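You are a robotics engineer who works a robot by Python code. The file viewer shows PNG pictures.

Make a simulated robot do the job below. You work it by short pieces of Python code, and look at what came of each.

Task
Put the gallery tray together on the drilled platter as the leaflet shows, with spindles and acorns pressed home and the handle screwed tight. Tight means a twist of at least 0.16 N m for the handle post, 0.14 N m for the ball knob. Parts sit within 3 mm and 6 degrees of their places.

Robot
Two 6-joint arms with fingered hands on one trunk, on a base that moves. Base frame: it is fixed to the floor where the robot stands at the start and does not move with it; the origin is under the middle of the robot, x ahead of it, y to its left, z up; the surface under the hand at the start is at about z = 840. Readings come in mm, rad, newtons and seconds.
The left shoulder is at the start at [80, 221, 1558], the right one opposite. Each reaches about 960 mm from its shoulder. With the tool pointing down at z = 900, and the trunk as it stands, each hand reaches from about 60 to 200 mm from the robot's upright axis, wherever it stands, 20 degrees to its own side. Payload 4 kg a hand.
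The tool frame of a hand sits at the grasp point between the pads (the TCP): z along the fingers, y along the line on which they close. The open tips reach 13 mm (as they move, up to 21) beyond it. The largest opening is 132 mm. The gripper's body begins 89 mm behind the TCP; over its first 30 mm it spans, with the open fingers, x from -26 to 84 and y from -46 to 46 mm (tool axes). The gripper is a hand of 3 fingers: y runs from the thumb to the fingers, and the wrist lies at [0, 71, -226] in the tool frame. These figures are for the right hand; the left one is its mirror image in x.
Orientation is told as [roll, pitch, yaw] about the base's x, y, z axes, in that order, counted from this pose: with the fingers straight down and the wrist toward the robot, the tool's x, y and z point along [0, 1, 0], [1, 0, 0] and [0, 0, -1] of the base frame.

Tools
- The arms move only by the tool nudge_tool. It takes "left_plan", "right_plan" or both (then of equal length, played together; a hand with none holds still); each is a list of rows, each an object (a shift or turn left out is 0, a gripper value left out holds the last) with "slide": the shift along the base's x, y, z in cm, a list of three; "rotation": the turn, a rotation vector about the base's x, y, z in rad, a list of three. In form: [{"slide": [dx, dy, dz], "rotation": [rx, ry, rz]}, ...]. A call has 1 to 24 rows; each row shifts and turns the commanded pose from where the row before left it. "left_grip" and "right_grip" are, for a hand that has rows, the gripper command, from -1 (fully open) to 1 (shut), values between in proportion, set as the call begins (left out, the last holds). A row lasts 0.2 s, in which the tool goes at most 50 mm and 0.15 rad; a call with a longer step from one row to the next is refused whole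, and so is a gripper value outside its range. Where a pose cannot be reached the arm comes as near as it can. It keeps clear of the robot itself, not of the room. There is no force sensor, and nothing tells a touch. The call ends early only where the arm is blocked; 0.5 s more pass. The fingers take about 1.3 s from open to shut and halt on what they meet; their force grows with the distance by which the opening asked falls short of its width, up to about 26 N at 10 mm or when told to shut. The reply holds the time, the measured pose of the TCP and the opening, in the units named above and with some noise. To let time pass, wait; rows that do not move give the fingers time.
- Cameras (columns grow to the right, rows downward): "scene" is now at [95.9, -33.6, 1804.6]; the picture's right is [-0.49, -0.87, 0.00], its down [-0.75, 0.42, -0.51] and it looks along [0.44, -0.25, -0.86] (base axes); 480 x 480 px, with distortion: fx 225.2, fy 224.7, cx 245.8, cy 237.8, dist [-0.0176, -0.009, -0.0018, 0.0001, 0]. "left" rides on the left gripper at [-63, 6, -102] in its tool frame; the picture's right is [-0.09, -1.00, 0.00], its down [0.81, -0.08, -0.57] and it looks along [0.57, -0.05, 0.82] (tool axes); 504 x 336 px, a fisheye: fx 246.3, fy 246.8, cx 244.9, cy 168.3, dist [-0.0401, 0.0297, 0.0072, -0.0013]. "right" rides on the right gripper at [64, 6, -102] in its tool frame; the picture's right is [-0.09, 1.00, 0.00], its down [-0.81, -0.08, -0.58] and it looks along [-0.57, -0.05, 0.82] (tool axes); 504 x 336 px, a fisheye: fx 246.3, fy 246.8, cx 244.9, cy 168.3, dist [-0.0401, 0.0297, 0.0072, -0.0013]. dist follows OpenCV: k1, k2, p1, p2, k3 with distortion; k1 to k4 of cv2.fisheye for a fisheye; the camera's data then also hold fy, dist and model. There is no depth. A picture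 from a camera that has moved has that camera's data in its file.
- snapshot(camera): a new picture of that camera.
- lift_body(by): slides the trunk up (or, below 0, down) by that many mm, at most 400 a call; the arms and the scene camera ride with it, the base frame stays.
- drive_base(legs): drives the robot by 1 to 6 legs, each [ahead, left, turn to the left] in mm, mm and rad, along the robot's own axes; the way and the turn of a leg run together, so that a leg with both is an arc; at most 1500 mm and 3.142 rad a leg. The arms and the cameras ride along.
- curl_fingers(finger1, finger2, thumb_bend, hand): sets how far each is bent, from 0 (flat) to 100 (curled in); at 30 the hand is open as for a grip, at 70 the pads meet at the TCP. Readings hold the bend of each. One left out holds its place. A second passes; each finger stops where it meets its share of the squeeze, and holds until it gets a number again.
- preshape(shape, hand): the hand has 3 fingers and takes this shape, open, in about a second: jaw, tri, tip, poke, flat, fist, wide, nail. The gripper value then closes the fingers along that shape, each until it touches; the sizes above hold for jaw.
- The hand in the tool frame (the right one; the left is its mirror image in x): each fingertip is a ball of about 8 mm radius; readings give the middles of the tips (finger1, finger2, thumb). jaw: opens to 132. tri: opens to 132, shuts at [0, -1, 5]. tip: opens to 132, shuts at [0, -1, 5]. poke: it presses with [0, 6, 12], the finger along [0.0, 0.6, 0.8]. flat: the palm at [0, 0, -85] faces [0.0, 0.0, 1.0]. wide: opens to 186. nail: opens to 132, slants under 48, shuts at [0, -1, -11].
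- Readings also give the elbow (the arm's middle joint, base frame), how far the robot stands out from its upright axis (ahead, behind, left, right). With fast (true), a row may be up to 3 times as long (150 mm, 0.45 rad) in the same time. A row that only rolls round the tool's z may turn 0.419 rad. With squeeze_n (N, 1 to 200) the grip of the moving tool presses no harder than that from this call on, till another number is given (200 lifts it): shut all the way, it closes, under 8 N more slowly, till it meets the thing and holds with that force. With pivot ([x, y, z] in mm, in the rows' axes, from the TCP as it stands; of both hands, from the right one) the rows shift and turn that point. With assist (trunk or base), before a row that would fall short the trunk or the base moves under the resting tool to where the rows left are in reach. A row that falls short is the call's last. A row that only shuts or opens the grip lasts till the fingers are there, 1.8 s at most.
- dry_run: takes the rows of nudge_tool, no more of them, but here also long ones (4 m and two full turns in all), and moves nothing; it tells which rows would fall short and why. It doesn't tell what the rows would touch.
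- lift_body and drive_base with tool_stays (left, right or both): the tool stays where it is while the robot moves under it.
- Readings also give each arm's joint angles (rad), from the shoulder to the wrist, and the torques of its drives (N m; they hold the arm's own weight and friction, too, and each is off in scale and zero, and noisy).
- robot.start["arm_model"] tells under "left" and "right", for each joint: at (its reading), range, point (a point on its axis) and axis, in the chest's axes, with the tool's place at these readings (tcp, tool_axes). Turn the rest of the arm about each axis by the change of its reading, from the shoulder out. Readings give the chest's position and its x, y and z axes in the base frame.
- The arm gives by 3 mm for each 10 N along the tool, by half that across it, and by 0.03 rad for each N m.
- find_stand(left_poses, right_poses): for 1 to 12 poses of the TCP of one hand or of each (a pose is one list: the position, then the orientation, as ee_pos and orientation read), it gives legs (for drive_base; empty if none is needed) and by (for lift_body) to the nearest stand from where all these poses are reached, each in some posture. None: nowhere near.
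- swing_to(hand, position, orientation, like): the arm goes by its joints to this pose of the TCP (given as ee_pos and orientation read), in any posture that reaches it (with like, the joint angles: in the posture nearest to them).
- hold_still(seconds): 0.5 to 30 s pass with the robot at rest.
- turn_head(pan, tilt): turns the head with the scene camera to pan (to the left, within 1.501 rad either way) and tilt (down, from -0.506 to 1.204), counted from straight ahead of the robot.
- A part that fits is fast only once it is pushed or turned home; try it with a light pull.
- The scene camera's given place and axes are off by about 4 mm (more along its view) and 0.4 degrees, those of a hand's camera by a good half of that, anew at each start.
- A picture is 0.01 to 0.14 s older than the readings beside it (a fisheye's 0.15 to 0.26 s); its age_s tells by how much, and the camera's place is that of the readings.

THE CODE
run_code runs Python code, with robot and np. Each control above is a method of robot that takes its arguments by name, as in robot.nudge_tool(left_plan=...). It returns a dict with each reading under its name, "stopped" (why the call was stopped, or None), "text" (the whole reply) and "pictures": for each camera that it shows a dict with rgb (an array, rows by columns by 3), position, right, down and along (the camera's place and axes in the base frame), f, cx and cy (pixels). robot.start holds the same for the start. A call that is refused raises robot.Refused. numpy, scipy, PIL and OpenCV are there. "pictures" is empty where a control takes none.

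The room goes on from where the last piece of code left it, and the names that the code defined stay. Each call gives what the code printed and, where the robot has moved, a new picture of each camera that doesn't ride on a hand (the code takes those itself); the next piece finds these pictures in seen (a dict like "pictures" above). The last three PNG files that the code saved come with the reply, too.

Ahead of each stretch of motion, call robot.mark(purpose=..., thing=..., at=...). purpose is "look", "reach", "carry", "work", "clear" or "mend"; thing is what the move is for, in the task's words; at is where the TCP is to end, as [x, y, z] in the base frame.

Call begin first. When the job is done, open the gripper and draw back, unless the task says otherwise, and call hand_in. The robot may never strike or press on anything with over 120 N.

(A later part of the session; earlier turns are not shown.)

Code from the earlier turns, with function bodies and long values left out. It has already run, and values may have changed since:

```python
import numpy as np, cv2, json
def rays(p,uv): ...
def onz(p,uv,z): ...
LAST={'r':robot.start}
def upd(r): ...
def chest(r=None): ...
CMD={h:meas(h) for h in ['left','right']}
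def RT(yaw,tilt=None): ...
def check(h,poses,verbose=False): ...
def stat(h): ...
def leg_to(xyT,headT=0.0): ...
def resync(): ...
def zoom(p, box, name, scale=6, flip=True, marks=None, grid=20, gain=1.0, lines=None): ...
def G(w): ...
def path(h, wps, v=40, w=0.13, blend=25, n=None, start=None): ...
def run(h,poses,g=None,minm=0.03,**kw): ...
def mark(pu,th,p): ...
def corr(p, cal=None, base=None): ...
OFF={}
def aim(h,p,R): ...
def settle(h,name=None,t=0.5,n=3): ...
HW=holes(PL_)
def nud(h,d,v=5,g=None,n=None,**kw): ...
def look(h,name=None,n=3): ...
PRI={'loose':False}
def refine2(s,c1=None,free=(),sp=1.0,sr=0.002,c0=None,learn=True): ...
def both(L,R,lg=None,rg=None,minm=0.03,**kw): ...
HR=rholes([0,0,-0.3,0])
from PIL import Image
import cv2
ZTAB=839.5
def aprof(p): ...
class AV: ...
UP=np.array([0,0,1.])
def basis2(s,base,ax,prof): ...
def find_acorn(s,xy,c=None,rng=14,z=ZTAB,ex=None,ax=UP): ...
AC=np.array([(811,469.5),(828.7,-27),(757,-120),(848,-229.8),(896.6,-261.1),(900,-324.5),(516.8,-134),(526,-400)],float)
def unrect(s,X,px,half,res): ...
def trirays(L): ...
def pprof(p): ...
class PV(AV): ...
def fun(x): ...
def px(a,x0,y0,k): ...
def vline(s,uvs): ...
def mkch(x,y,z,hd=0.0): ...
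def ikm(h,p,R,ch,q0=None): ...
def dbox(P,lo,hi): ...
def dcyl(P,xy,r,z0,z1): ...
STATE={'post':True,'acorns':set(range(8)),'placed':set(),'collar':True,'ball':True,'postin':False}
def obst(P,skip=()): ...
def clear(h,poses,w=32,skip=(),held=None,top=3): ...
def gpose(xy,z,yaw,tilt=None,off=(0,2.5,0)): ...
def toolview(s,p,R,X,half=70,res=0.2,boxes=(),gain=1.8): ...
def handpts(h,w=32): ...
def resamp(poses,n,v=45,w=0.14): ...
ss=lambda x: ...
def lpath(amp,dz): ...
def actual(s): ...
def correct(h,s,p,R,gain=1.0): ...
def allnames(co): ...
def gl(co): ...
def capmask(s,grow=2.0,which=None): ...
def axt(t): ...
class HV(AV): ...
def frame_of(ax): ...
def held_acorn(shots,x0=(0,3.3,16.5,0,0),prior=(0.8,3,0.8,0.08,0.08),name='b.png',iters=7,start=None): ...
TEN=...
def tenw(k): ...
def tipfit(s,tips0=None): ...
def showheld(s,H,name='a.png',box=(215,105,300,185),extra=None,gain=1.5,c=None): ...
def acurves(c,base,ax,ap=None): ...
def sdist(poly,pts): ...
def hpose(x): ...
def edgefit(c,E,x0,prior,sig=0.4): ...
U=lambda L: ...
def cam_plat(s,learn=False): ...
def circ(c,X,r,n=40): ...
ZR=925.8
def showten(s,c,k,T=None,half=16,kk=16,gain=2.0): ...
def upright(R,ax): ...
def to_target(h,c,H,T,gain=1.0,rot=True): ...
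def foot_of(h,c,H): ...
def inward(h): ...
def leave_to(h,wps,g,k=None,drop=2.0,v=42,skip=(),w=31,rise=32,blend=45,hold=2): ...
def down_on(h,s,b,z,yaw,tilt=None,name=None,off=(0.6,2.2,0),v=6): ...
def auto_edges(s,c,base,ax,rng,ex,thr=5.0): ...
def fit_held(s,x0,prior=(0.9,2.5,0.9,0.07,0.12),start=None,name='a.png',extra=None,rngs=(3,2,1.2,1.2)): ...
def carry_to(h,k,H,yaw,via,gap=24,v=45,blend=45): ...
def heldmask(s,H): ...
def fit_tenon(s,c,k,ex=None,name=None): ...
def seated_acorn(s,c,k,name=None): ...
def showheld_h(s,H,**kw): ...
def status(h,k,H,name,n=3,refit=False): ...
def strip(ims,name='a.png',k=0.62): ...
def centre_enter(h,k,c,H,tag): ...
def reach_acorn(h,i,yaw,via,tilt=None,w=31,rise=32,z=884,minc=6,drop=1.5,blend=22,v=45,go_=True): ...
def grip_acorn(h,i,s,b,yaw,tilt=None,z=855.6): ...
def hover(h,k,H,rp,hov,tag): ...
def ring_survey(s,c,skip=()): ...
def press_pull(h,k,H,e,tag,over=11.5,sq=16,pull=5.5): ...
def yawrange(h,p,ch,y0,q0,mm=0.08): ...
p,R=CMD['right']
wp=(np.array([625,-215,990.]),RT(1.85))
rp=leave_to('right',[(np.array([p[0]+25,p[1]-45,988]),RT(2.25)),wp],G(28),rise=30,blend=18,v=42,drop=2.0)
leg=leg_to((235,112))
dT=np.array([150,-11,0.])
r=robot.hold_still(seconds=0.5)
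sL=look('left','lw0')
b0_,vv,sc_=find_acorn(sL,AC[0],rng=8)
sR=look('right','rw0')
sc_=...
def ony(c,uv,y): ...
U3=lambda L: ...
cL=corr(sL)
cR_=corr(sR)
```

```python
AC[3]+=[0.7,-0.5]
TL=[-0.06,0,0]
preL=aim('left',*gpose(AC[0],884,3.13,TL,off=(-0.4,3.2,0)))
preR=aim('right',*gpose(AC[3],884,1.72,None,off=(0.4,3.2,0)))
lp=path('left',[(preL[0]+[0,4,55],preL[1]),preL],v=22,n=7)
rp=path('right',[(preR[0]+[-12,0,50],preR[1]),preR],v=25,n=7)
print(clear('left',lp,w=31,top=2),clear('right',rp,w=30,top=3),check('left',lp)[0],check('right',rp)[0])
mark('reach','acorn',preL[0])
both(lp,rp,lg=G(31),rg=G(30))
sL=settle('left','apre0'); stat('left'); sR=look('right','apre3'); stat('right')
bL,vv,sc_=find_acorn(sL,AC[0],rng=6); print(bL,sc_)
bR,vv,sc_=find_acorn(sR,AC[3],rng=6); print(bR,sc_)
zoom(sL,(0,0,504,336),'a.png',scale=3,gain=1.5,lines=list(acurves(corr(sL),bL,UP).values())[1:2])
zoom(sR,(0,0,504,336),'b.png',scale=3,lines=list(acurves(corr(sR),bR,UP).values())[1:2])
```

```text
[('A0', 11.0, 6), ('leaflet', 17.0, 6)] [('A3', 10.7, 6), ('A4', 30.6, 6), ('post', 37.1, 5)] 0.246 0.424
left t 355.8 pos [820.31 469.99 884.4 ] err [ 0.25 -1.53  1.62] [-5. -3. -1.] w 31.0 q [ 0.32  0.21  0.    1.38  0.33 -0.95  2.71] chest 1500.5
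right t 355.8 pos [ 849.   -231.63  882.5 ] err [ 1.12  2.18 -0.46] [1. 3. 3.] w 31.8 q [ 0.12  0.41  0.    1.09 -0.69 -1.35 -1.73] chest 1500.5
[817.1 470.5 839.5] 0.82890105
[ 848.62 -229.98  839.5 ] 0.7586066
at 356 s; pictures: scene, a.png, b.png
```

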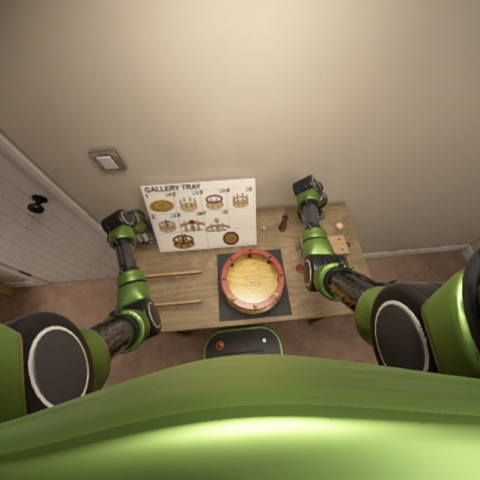

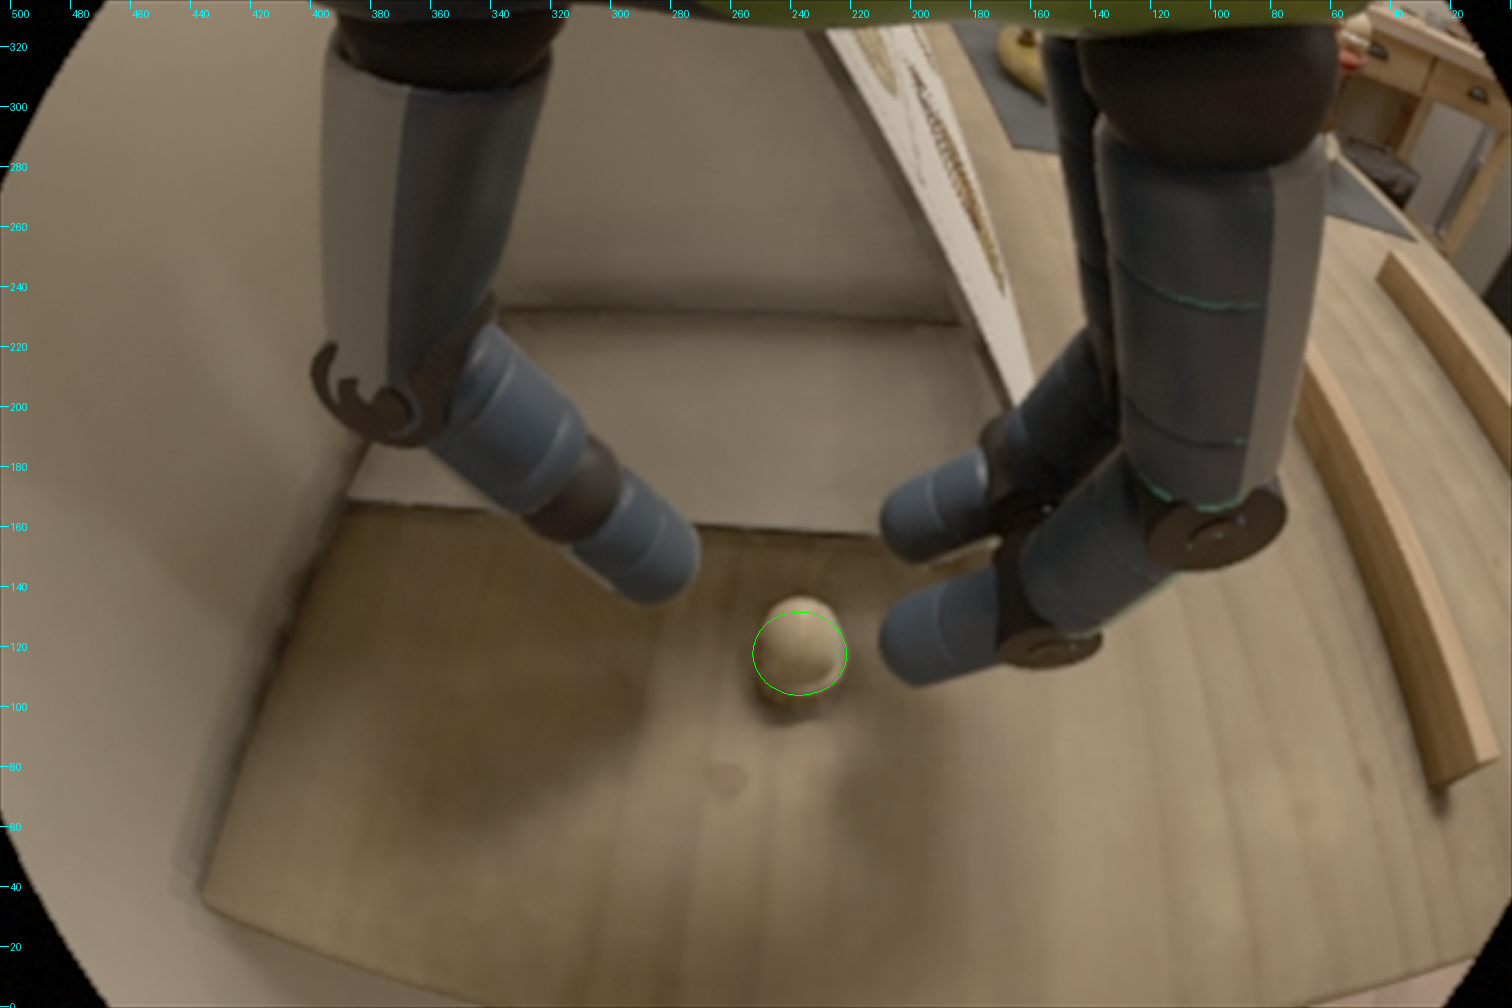

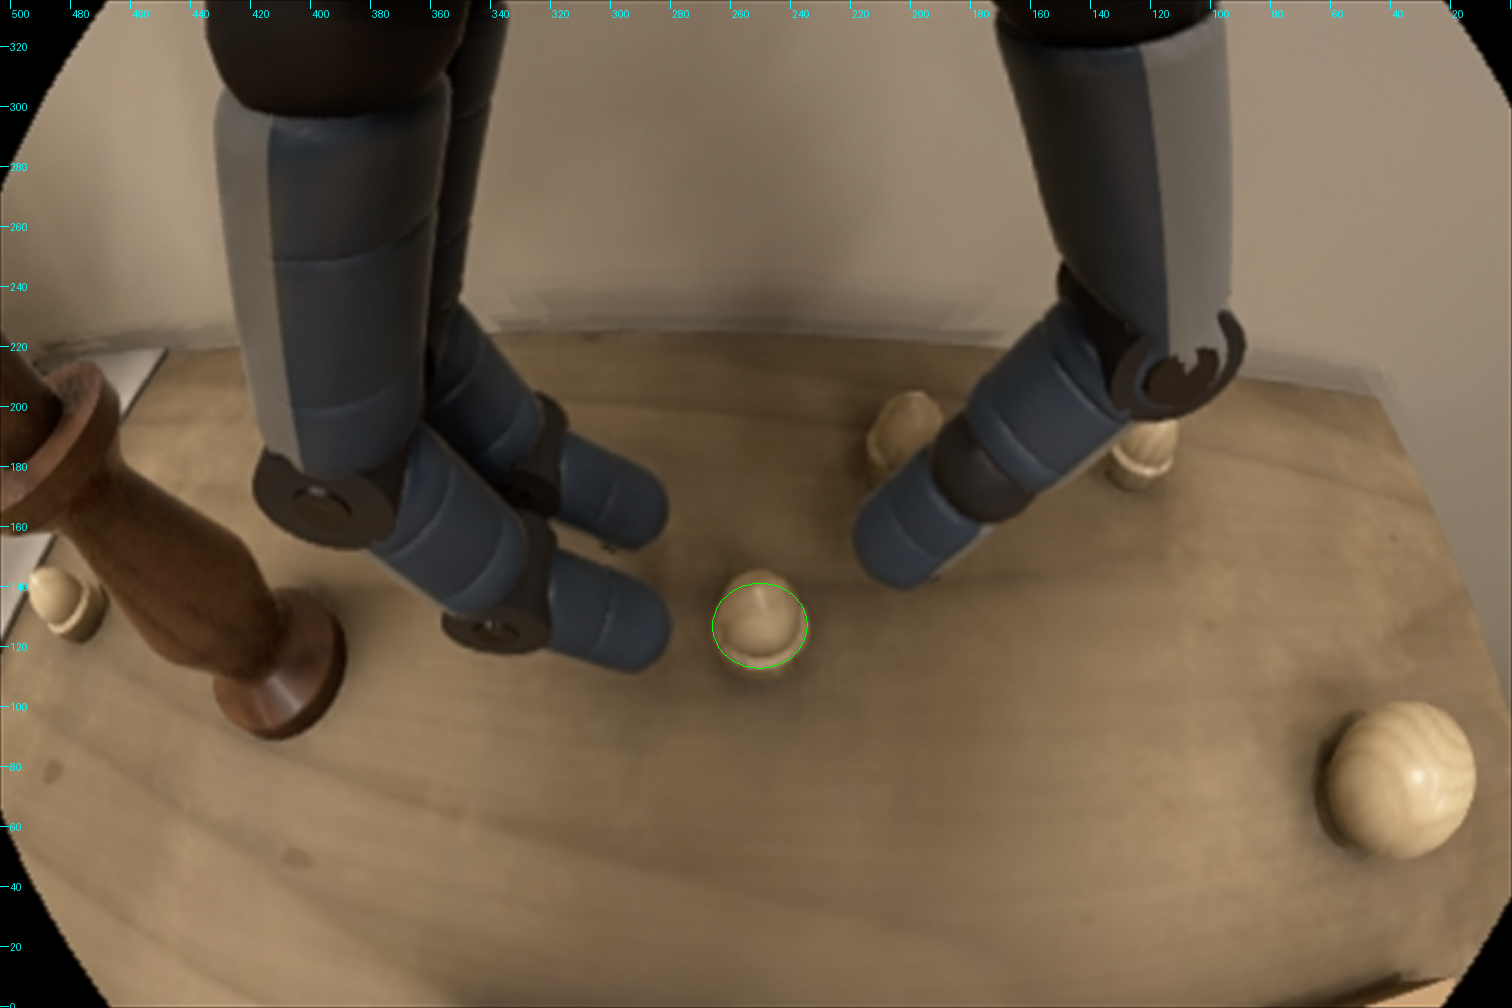

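```python
def down_path(h,s,b,z,yaw,tilt=None,n=6):
    off=np.array([0.4,3.2,0])*([1,1,1] if h=='right' else [-1,1,1])
    tg=correct(h,s,*gpose(b,z,yaw,tilt,off=off)); p,R=CMD[h]
    return path(h,[(np.r_[tg[0][:2],p[2]-0.3*(p[2]-tg[0][2])],tg[1]),tg],v=6,blend=3,n=n)
def at_check(h,s,b,z=855.6):
    b2,vv,sc_=find_acorn(s,b,rng=2); pa,Ra=actual(s); it=Ra.T@(b2+[0,0,12]-pa)
    H0=dict(base=Ra.T@(b2-pa),ax=Ra.T@UP); im0=showheld_h(s,H0,name=None)
    d=np.array([it[0]-0.3*(1 if h=='right' else -1),it[1]-3.0,0]); dz=z-pa[2]; dw=np.zeros(3)
    if abs(d[0])>1.3 or abs(d[1])>2.4 or abs(dz)>1.5:
        dw=Ra@d*0.75; dw[2]=0.75*dz if abs(dz)>1 else 0
    print(h,'acorn',np.round(b2,1),round(float(sc_),2),'in tool',np.round(it,2),'z',round(pa[2],1),'nudge',np.round(dw,1))
    return H0,dw,im0
lp=down_path('left',sL,bL,855.6,3.13,TL); rp=down_path('right',sR,bR,855.6,1.72)
mark('reach','acorn',lp[-1][0]); both(lp,rp)
sL=settle('left','aat0'); sR=look('right','aat3')
HL0,dL,i1=at_check('left',sL,bL); HR0,dR,i2=at_check('right',sR,bR); strip([i1,i2],k=0.8)
```

```text
left acorn [816.2 470.7 839.5] 0.82 in tool [-0.87  1.98  3.83] z 855.4 nudge [0. 0. 0.]
right acorn [ 849.2 -229.2  839.5] 0.74 in tool [-0.63  3.98  4.99] z 856.5 nudge [0. 0. 0.]
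at 358 s; pictures: scene, a.png
```

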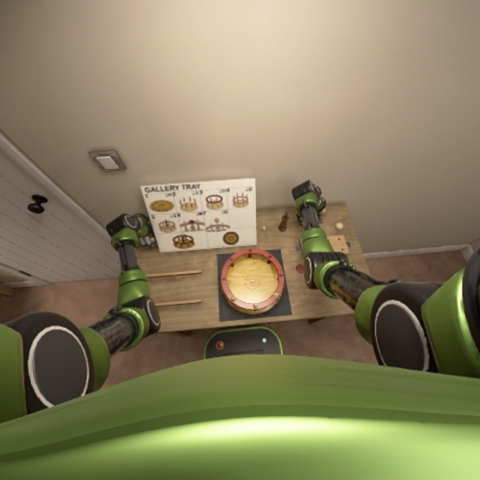

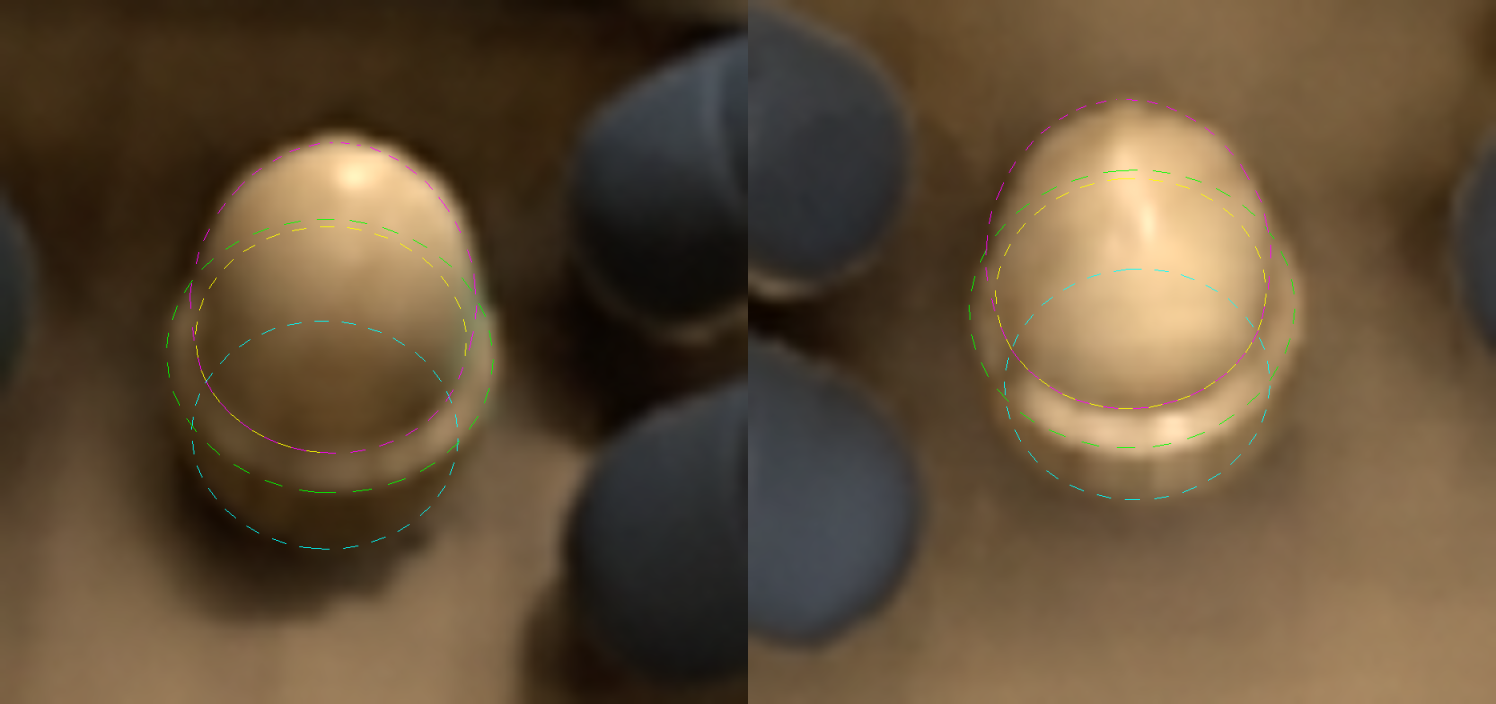

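```python
both([CMD['left']],[CMD['right']],lg=1,rg=1,squeeze_n=7.5)
sL=settle('left','agrip0'); sR=look('right','agrip3')
for s_ in (sL,sR): print('w',s_['w'],np.round(s_['tips'],1).tolist())
a_=HL0['ax']; HL=fit_held(sL,(-0.3,3.3,HL0['base'][2]+0.3,a_[0],a_[1]+0.04),name=None,rngs=(4,3,2,1.2,1.2))
a_=HR0['ax']; HR=None if False else HR
HRt=fit_held(sR,(0.1,4.0,HR0['base'][2]+0.3,a_[0],a_[1]+0.04),name=None,rngs=(4,3,2,1.2,1.2))
strip([HL['im'],HRt['im']],k=0.8)
```

```text
w 9.9 [[-12.1, 14.3, 5.3], [12.9, 11.6, 5.1], [-0.2, -12.4, 2.7]]
w 10.2 [[12.2, 12.0, 4.8], [-12.3, 9.5, 5.2], [0.4, -13.1, 3.2]]
held x [-2.26  3.22 16.01  0.09  0.05] sd [0.32 0.09 0.56 0.02 0.02] base [-3.33  2.58 15.95] {'egg': 31, 'rim': 16, 'base': 18} 0.26
held x [ 1.23  2.55 17.47  0.03  0.13] sd [0.33 0.1  0.57 0.02 0.02] base [ 0.86  1.   17.37] {'egg': 28, 'rim': 18, 'base': 12} 0.26
at 360 s; pictures: scene, a.png
```

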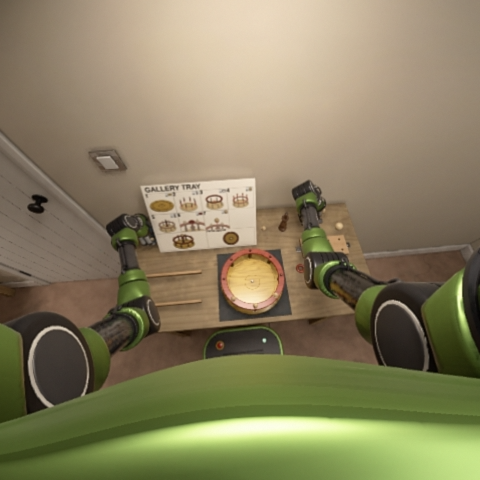

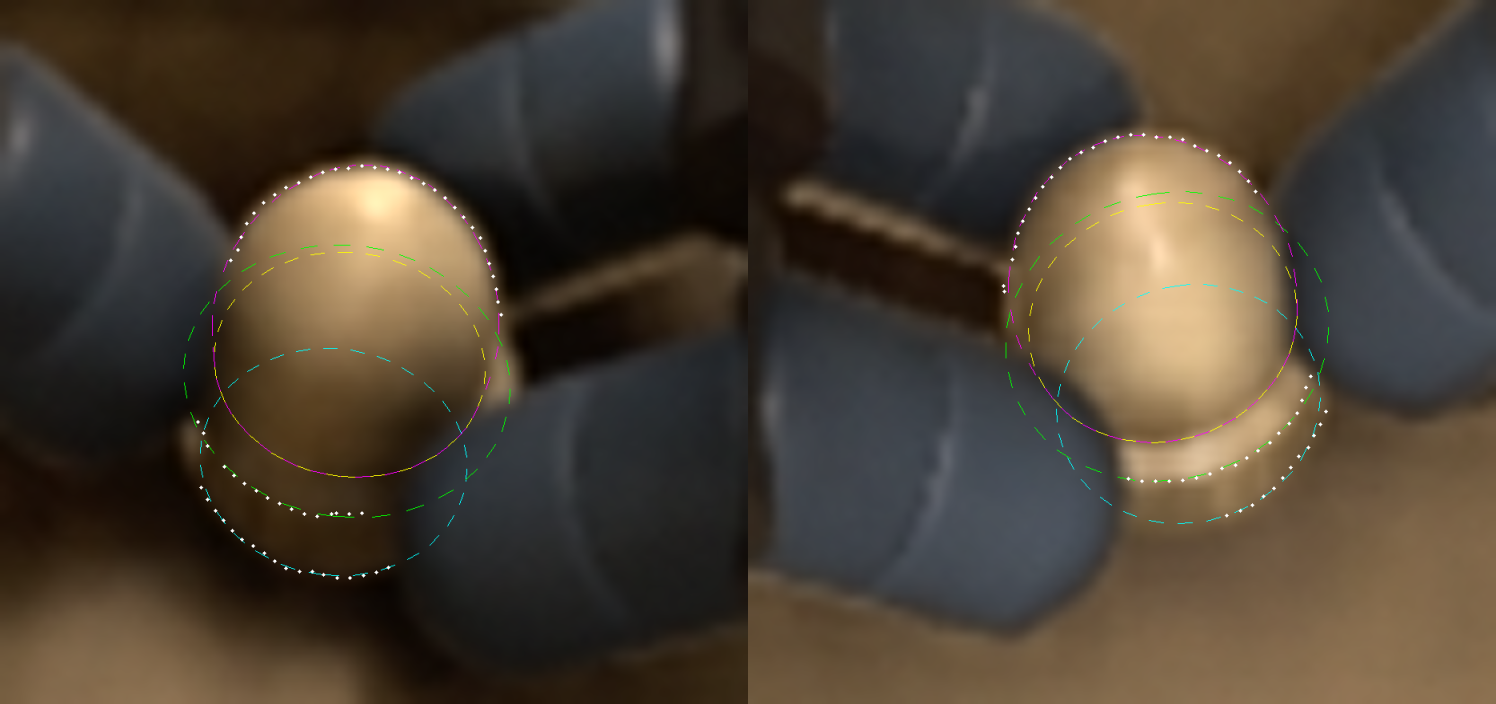

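```python
STATE['acorns']-={0,3}
TEN[6,:2]=np.array(HW[6])[:2]+[-0.5,0.3]; TEN[2,:2]=np.array(HW[2])[:2]+[0.8,0.2]
pl,Rl=CMD['left']; pr,Rr=CMD['right']
def hovpose(h,k,H,yaw,gap=24):
    Rk=upright(RT(yaw),H['ax']); return aim(h,tenw(k)+[0,0,gap]-Rk@H['base'],Rk)
hL=hovpose('left',2,HL,2.05); hR=hovpose('right',6,HRt,2.3)
lp=path('left',[(pl+[0,4,45],Rl),(np.array([735,478,950]),RT(3.0)),(np.array([640,340,980]),RT(2.55)),hL],v=42,blend=35)
rp=path('right',[(pr+[-3,0,40],Rr),(np.array([770,-215,945]),RT(1.85)),(np.array([660,-125,980]),RT(2.15)),hR],v=42,blend=35,n=len(lp))
print(len(lp),clear('left',lp,w=12,held=[[0,3.6,8,9.4]]),check('left',lp)[0]); print(clear('right',rp,w=12,held=[[0,3.6,8,9.4]]),check('right',rp)[0])
SL=handpts('left',12); SR=handpts('right',12)
A_=hL[0]+SL[:,:3]@hL[1].T; B_=hR[0]+SR[:,:3]@hR[1].T
print('hand gap',(np.linalg.norm(A_[:,None]-B_[None],axis=2)-SL[:,3][:,None]-SR[:,3][None]).min())
```

```text
15 [('leaflet', 18.7, 0), ('t2', 22.3, 14), ('ring', 30.3, 14)] 0.287
[('t6', 23.6, 14), ('A4', 27.2, 0), ('ring', 31.6, 14)] 0.34
hand gap 118.31538451048789
at 360 s; pictures: none, as the robot has not moved
```

```python
mark('carry','acorn',hL[0]); both(lp,rp)
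def hov_meas(h,k,H,s):
    c=refine2(s,learn=False); print(h,c['info'][:3])
    H=fit_held(s,H['x'],prior=(0.7,1.5,0.7,0.05,0.08),name=None,extra=[circ(c,np.r_[TEN[k][:2],ZR],4.7),circ(c,TEN[k],2.4)])
    dx,v=fit_tenon(s,c,k,heldmask(s,H)); print('tenon',k,np.round(dx,2),'off nominal',np.round(TEN[k,:2]+dx-np.array(HW[k])[:2],1))
    T0=TEN[k].copy(); TEN[k,:2]+=dx; im=cv2.resize(showten(s,c,k),(880,880))
    return c,H,dx,[H['im'],im]
sL=settle('left','ahov0',n=4); sR=look('right','ahov3',n=4)
cL,HL,dxL,iL=hov_meas('left',2,HL,sL); cR_,HRt,dxR,iR=hov_meas('right',6,HRt,sR)
strip(iL+iR,k=0.5)
zoom(sL,(0,0,504,336),'b.png',scale=3); zoom(sR,(0,0,504,336),'c.png',scale=3)
```

```text
left (array([-2.14,  0.11,  0.14]), array([1.3, 2.1, 2.4]), 55265)
held x [-2.15  2.59 16.19  0.12  0.02] sd [0.25 0.09 0.46 0.02 0.02] base [-3.64  2.33 16.09] {'egg': 33, 'rim': 18, 'base': 17} 0.31
tenon 2 [0.33 0.17] off nominal [1.1 0.4]
right (array([-0.03, -1.02, -0.4 ]), array([-1.3, -0.2,  1.5]), 36114)
held x [ 1.23  2.75 18.08 -0.07  0.08] sd [0.31 0.08 0.53 0.02 0.02] base [ 2.06  1.82 18.01] {'egg': 32, 'rim': 15, 'base': 19} 0.23
tenon 6 [-1.3   0.72] off nominal [-1.8  1. ]
at 365 s; pictures: scene, a.png, b.png, c.png
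```

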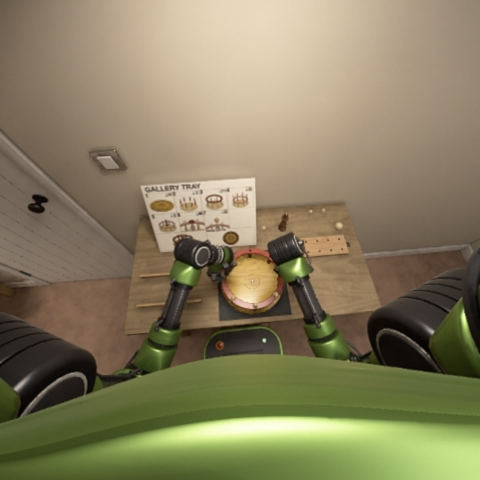

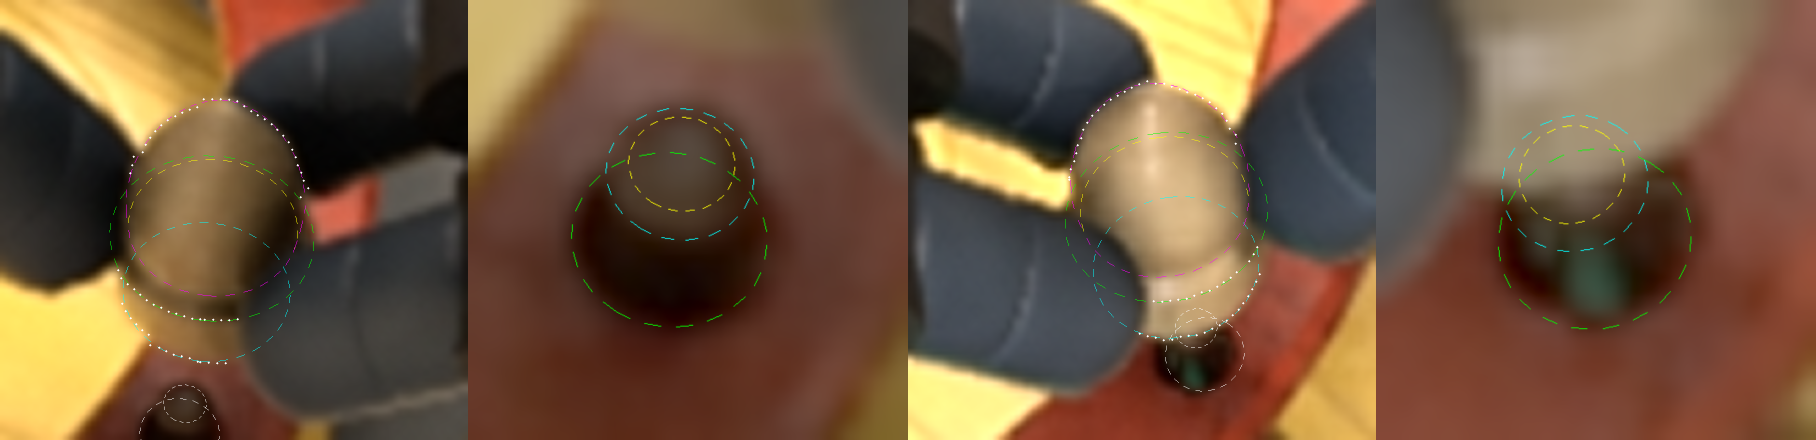

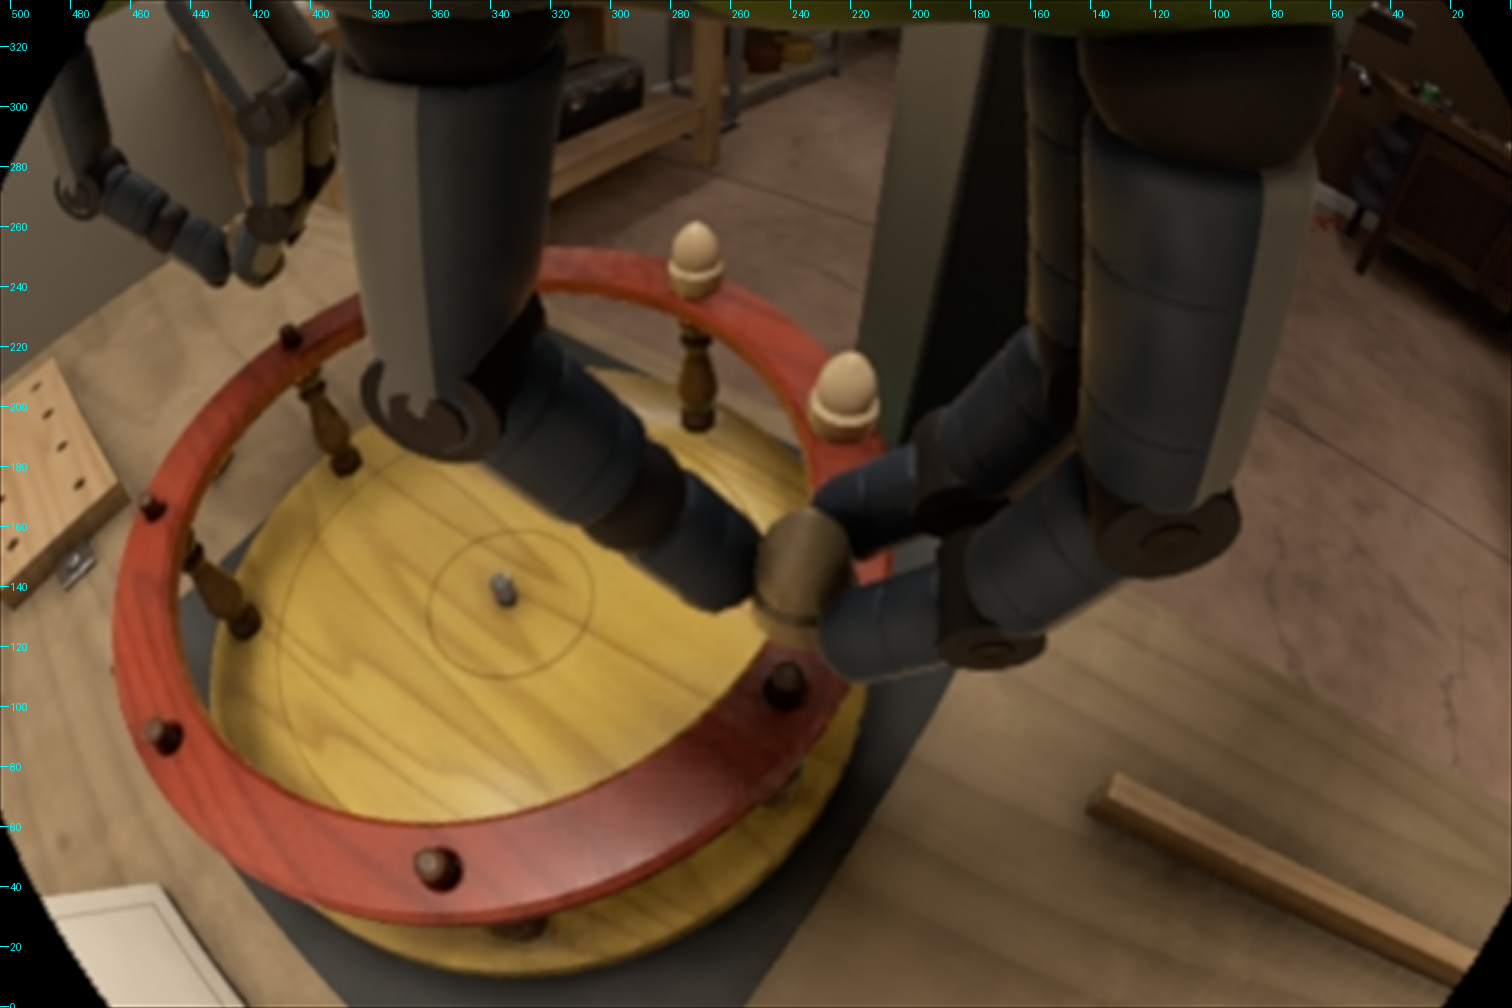

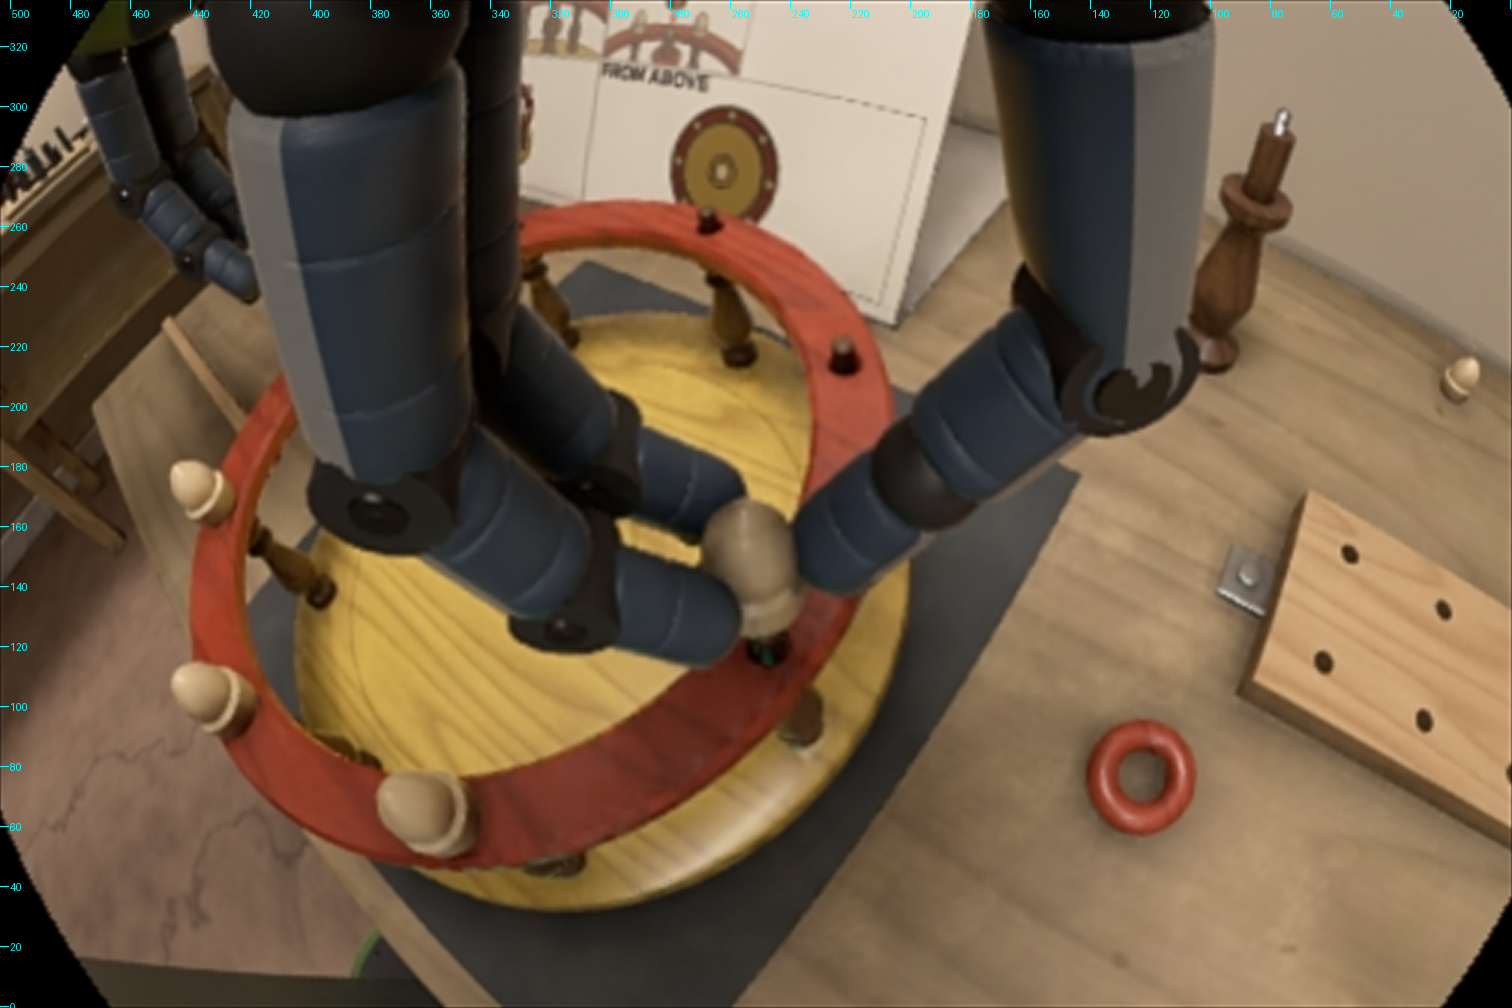

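```python
def sethx(H,**kw):
    x=H['x'].copy()
    for k,v in kw.items(): x[int(k[1])]=v
    b_,a_=hpose(x); return dict(H,x=x,base=b_,ax=a_)
HRt=sethx(HRt,i3=-0.04); HL=sethx(HL,i3=0.10)
sR,cR_,HRt,eR,okR=centre_enter('right',6,cR_,HRt,'3'); import shutil; shutil.copy('a.png','b.png'); Image.open('b.png').save('b.png')
if okR:
    sL=look('left','ahov0b',n=3); cL,HL,dxL,iL=hov_meas('left',2,HL,sL)
    sL,cL,HL,eL,okL=centre_enter('left',2,cL,HL,'0')
```

```text
held x [ 1.18  2.66 18.17 -0.07  0.08] sd [0.22 0.09 0.38 0.01 0.02] base [ 2.03  1.67 18.1 ] {'egg': 31, 'rim': 13, 'base': 19} 0.27
acen3 foot-tenon [0.34 1.53 3.52] ax [0.02 0.02] err [2.5 2.4 0.9] tq [-0.2  1.7  7.4] w 10.6 [-0.  -0.9 -0.6] [-1.3  0.1  2.4]
held x [ 1.04  2.74 18.03 -0.07  0.09] sd [0.23 0.09 0.39 0.01 0.02] base [ 1.85  1.69 17.96] {'egg': 31, 'rim': 13, 'base': 19} 0.27
ain3 foot-tenon [ 0.22 -1.   -5.5 ] ax [0.02 0.03] err [1.5 0.2 0.9] tq [-0.5  0.8  6.2] w 10.7 [-0.2 -1.2 -1. ] [-1.8  0.2  2.2]
entered True
left (array([-2.27,  0.19,  0.19]), array([1.1, 2.1, 2.3]), 55760)
held x [-2.08  2.49 16.33  0.12  0.03] sd [0.25 0.09 0.46 0.02 0.02] base [-3.53  2.19 16.24] {'egg': 33, 'rim': 19, 'base': 17} 0.29
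tenon 2 [0.02 0.1 ] off nominal [1.2 0.5]
held x [-2.09  2.4  16.55  0.13  0.03] sd [0.25 0.09 0.42 0.02 0.02] base [-3.64  2.07 16.45] {'egg': 28, 'rim': 7, 'base': 19} 0.29
acen0 foot-tenon [ 0.49 -0.31  1.41] ax [-0.01 -0.01] err [-1.1 -1.1  0.5] tq [-0.8  3.6  4.7] w 10.0 [-1.6  0.7 -0.2] [1.5 1.  1.7]
held x [-2.14  2.49 16.53  0.15  0.05] sd [0.21 0.08 0.37 0.01 0.02] base [-3.9   1.88 16.39] {'egg': 32, 'rim': 14, 'base': 19} 0.27
ain0 foot-tenon [ 0.23 -0.37 -4.66] ax [-0.04  0.01] err [-1.6 -1.   0.9] tq [-1.   3.1  4.7] w 10.3 [-1.4  1.2  0.7] [1.1 1.3 1.5]
entered True
at 371 s; pictures: scene, b.png, a.png
```

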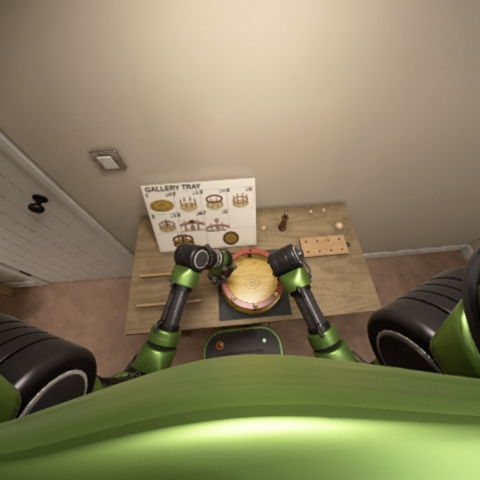

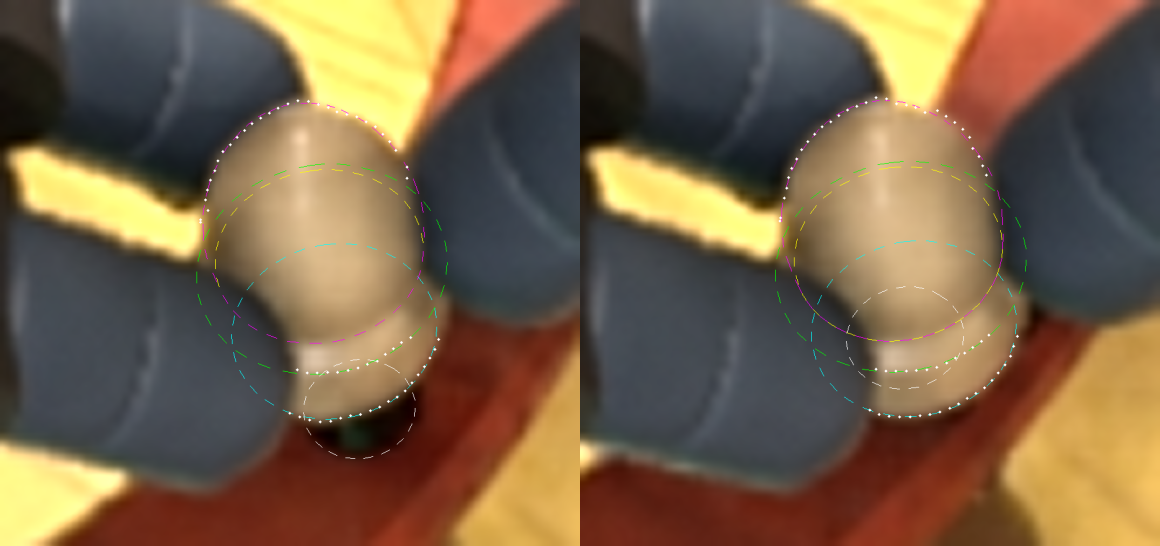

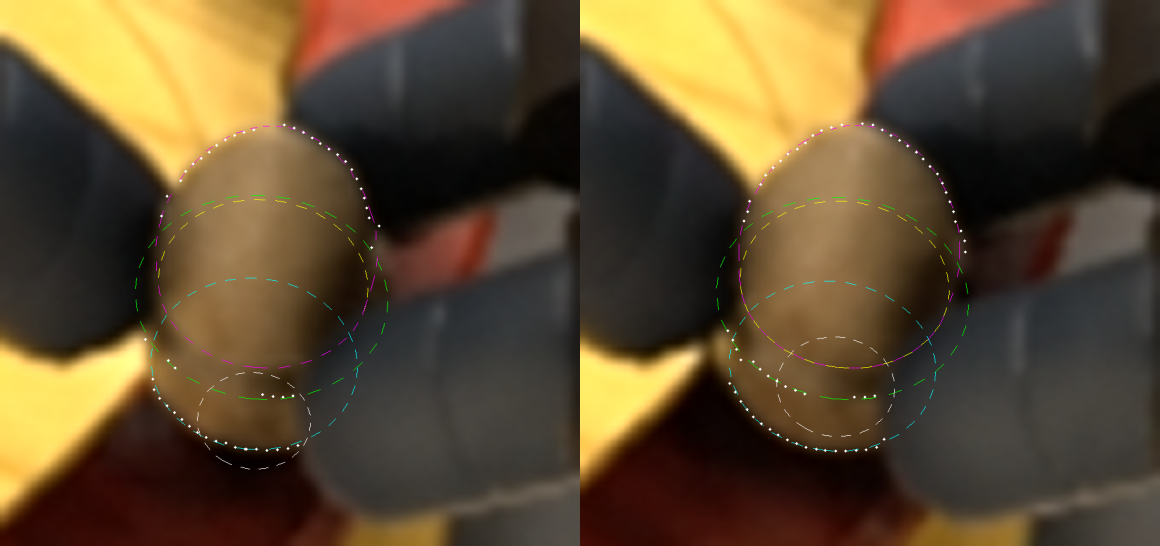

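```python
def press_path(h,k,e,over=11.5):
    N,R=CMD[h]; N=N.copy(); off=TEN[k,:2]+e[:2]-np.array(HW[k])[:2]; cor=-0.7*off
    if np.linalg.norm(cor)>1.8: cor*=1.8/np.linalg.norm(cor)
    N[:2]+=cor; seat=-8.4-e[2]; ty=R[:,1]*[1,1,0]
    S0=N+[0,0,seat]; tgt=S0+inward(h)*0.22*over-1.0*ty+[0,0,-over]
    return [((CMD[h][0]+S0)/2,R),(S0,R)]+[(S0+(tgt-S0)*t,R) for t in (0.25,0.5,0.75,1.0)],S0
def after(h,k,H,s,dz=0,lab='',loose=False):
    PRI['loose']=loose; c=refine2(s,learn=False); PRI['loose']=False
    im=showheld_h(s,H,name=None,extra=[circ(c,np.r_[TEN[k][:2],ZR],4.7)]); f_,a_=foot_of(h,c,H)
    print(h,lab,'zerr',round((s['tp']-CMD[h][0])[2],1),'tq',np.round(s['tq'][:3],1),'old foot-tenon',np.round(f_-TEN[k],1),'w',s['w'],'platter',np.round(c['info'][1],1))
    return im
lp,SL0=press_path('left',2,eL); rp,SR0=press_path('right',6,eR)
mark('work','acorn',SR0); both(lp,rp,lg=1,rg=1,squeeze_n=16)
sL=settle('left','apb0'); sR=look('right','apb3')
iL=[HL['im'],after('left',2,HL,sL,lab='press')]; iR=[HRt['im'],after('right',6,HRt,sR,lab='press')]
both(path('left',[(SL0+[0,0,-0.5],CMD['left'][1])],n=4),path('right',[(SR0+[0,0,5.5],CMD['right'][1])],n=4))
sR=settle('right','apull3'); iR.append(after('right',6,HRt,sR,lab='pull',loose=True))
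sL=look('left','aneut0'); iL.append(after('left',2,HL,sL,lab='neutral',loose=True))
strip(iR,'a.png'); strip(iL,'b.png')
```

```text
left press zerr 12.3 tq [-0.6 -4.8 -3. ] old foot-tenon [-0.9 -1.1 -8.9] w 11.7 platter [2.5 0.4 0.7]
right press zerr 10.6 tq [-0.9 -6.3 -2.4] old foot-tenon [ 0.6 -0.3 -9.5] w 12.4 platter [-0.8 -0.2  2.3]
right pull zerr -1.5 tq [0.1 2.8 8.3] old foot-tenon [ 1.6 -0.1 -5.9] w 10.7 platter [-3.1  1.9  4.9]
left neutral zerr 0.1 tq [-0.9  1.5  2.9] old foot-tenon [-0.9 -1.1 -8.5] w 10.1 platter [7.  2.  5.2]
at 375 s; pictures: scene, a.png, b.png
```

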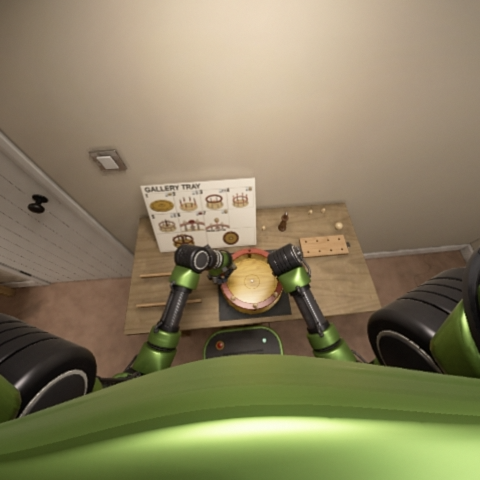

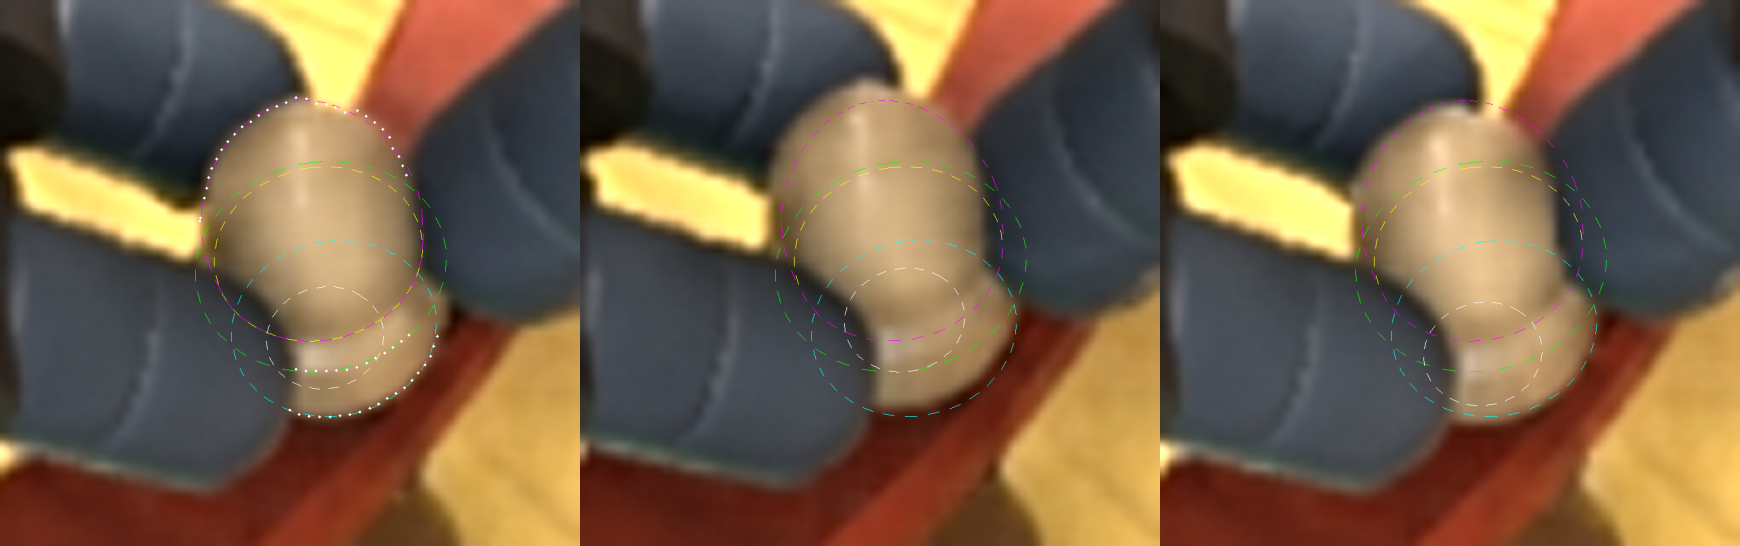

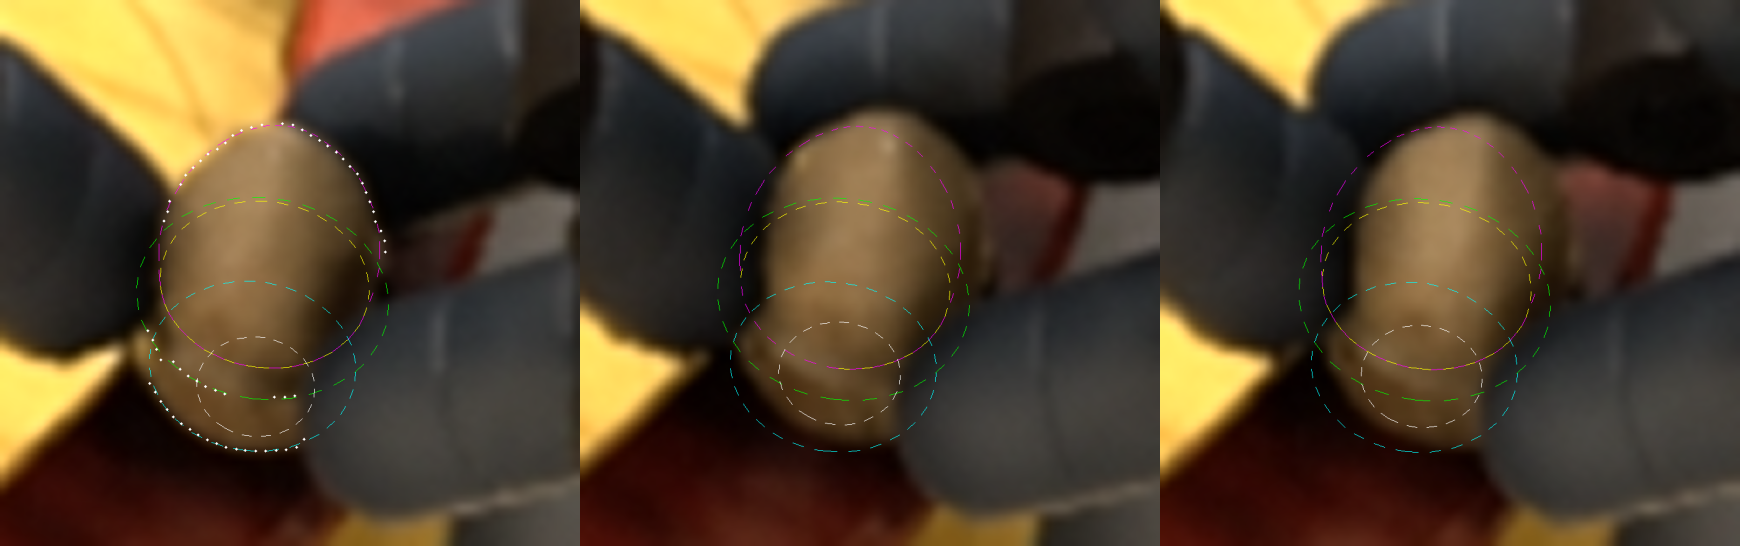

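```python
nud('right',[0,0,3],v=2)
sR=settle('right','apullb3'); iR.append(after('right',6,HRt,sR,lab='pull',loose=True)); strip(iR[1:],'a.png')
```

```text
right pull zerr -2.5 tq [-0.2  2.6  8.9] old foot-tenon [ 1.7 -0.  -4.9] w 10.2 platter [0.3 2.4 5.2]
at 376 s; pictures: scene, a.png
```

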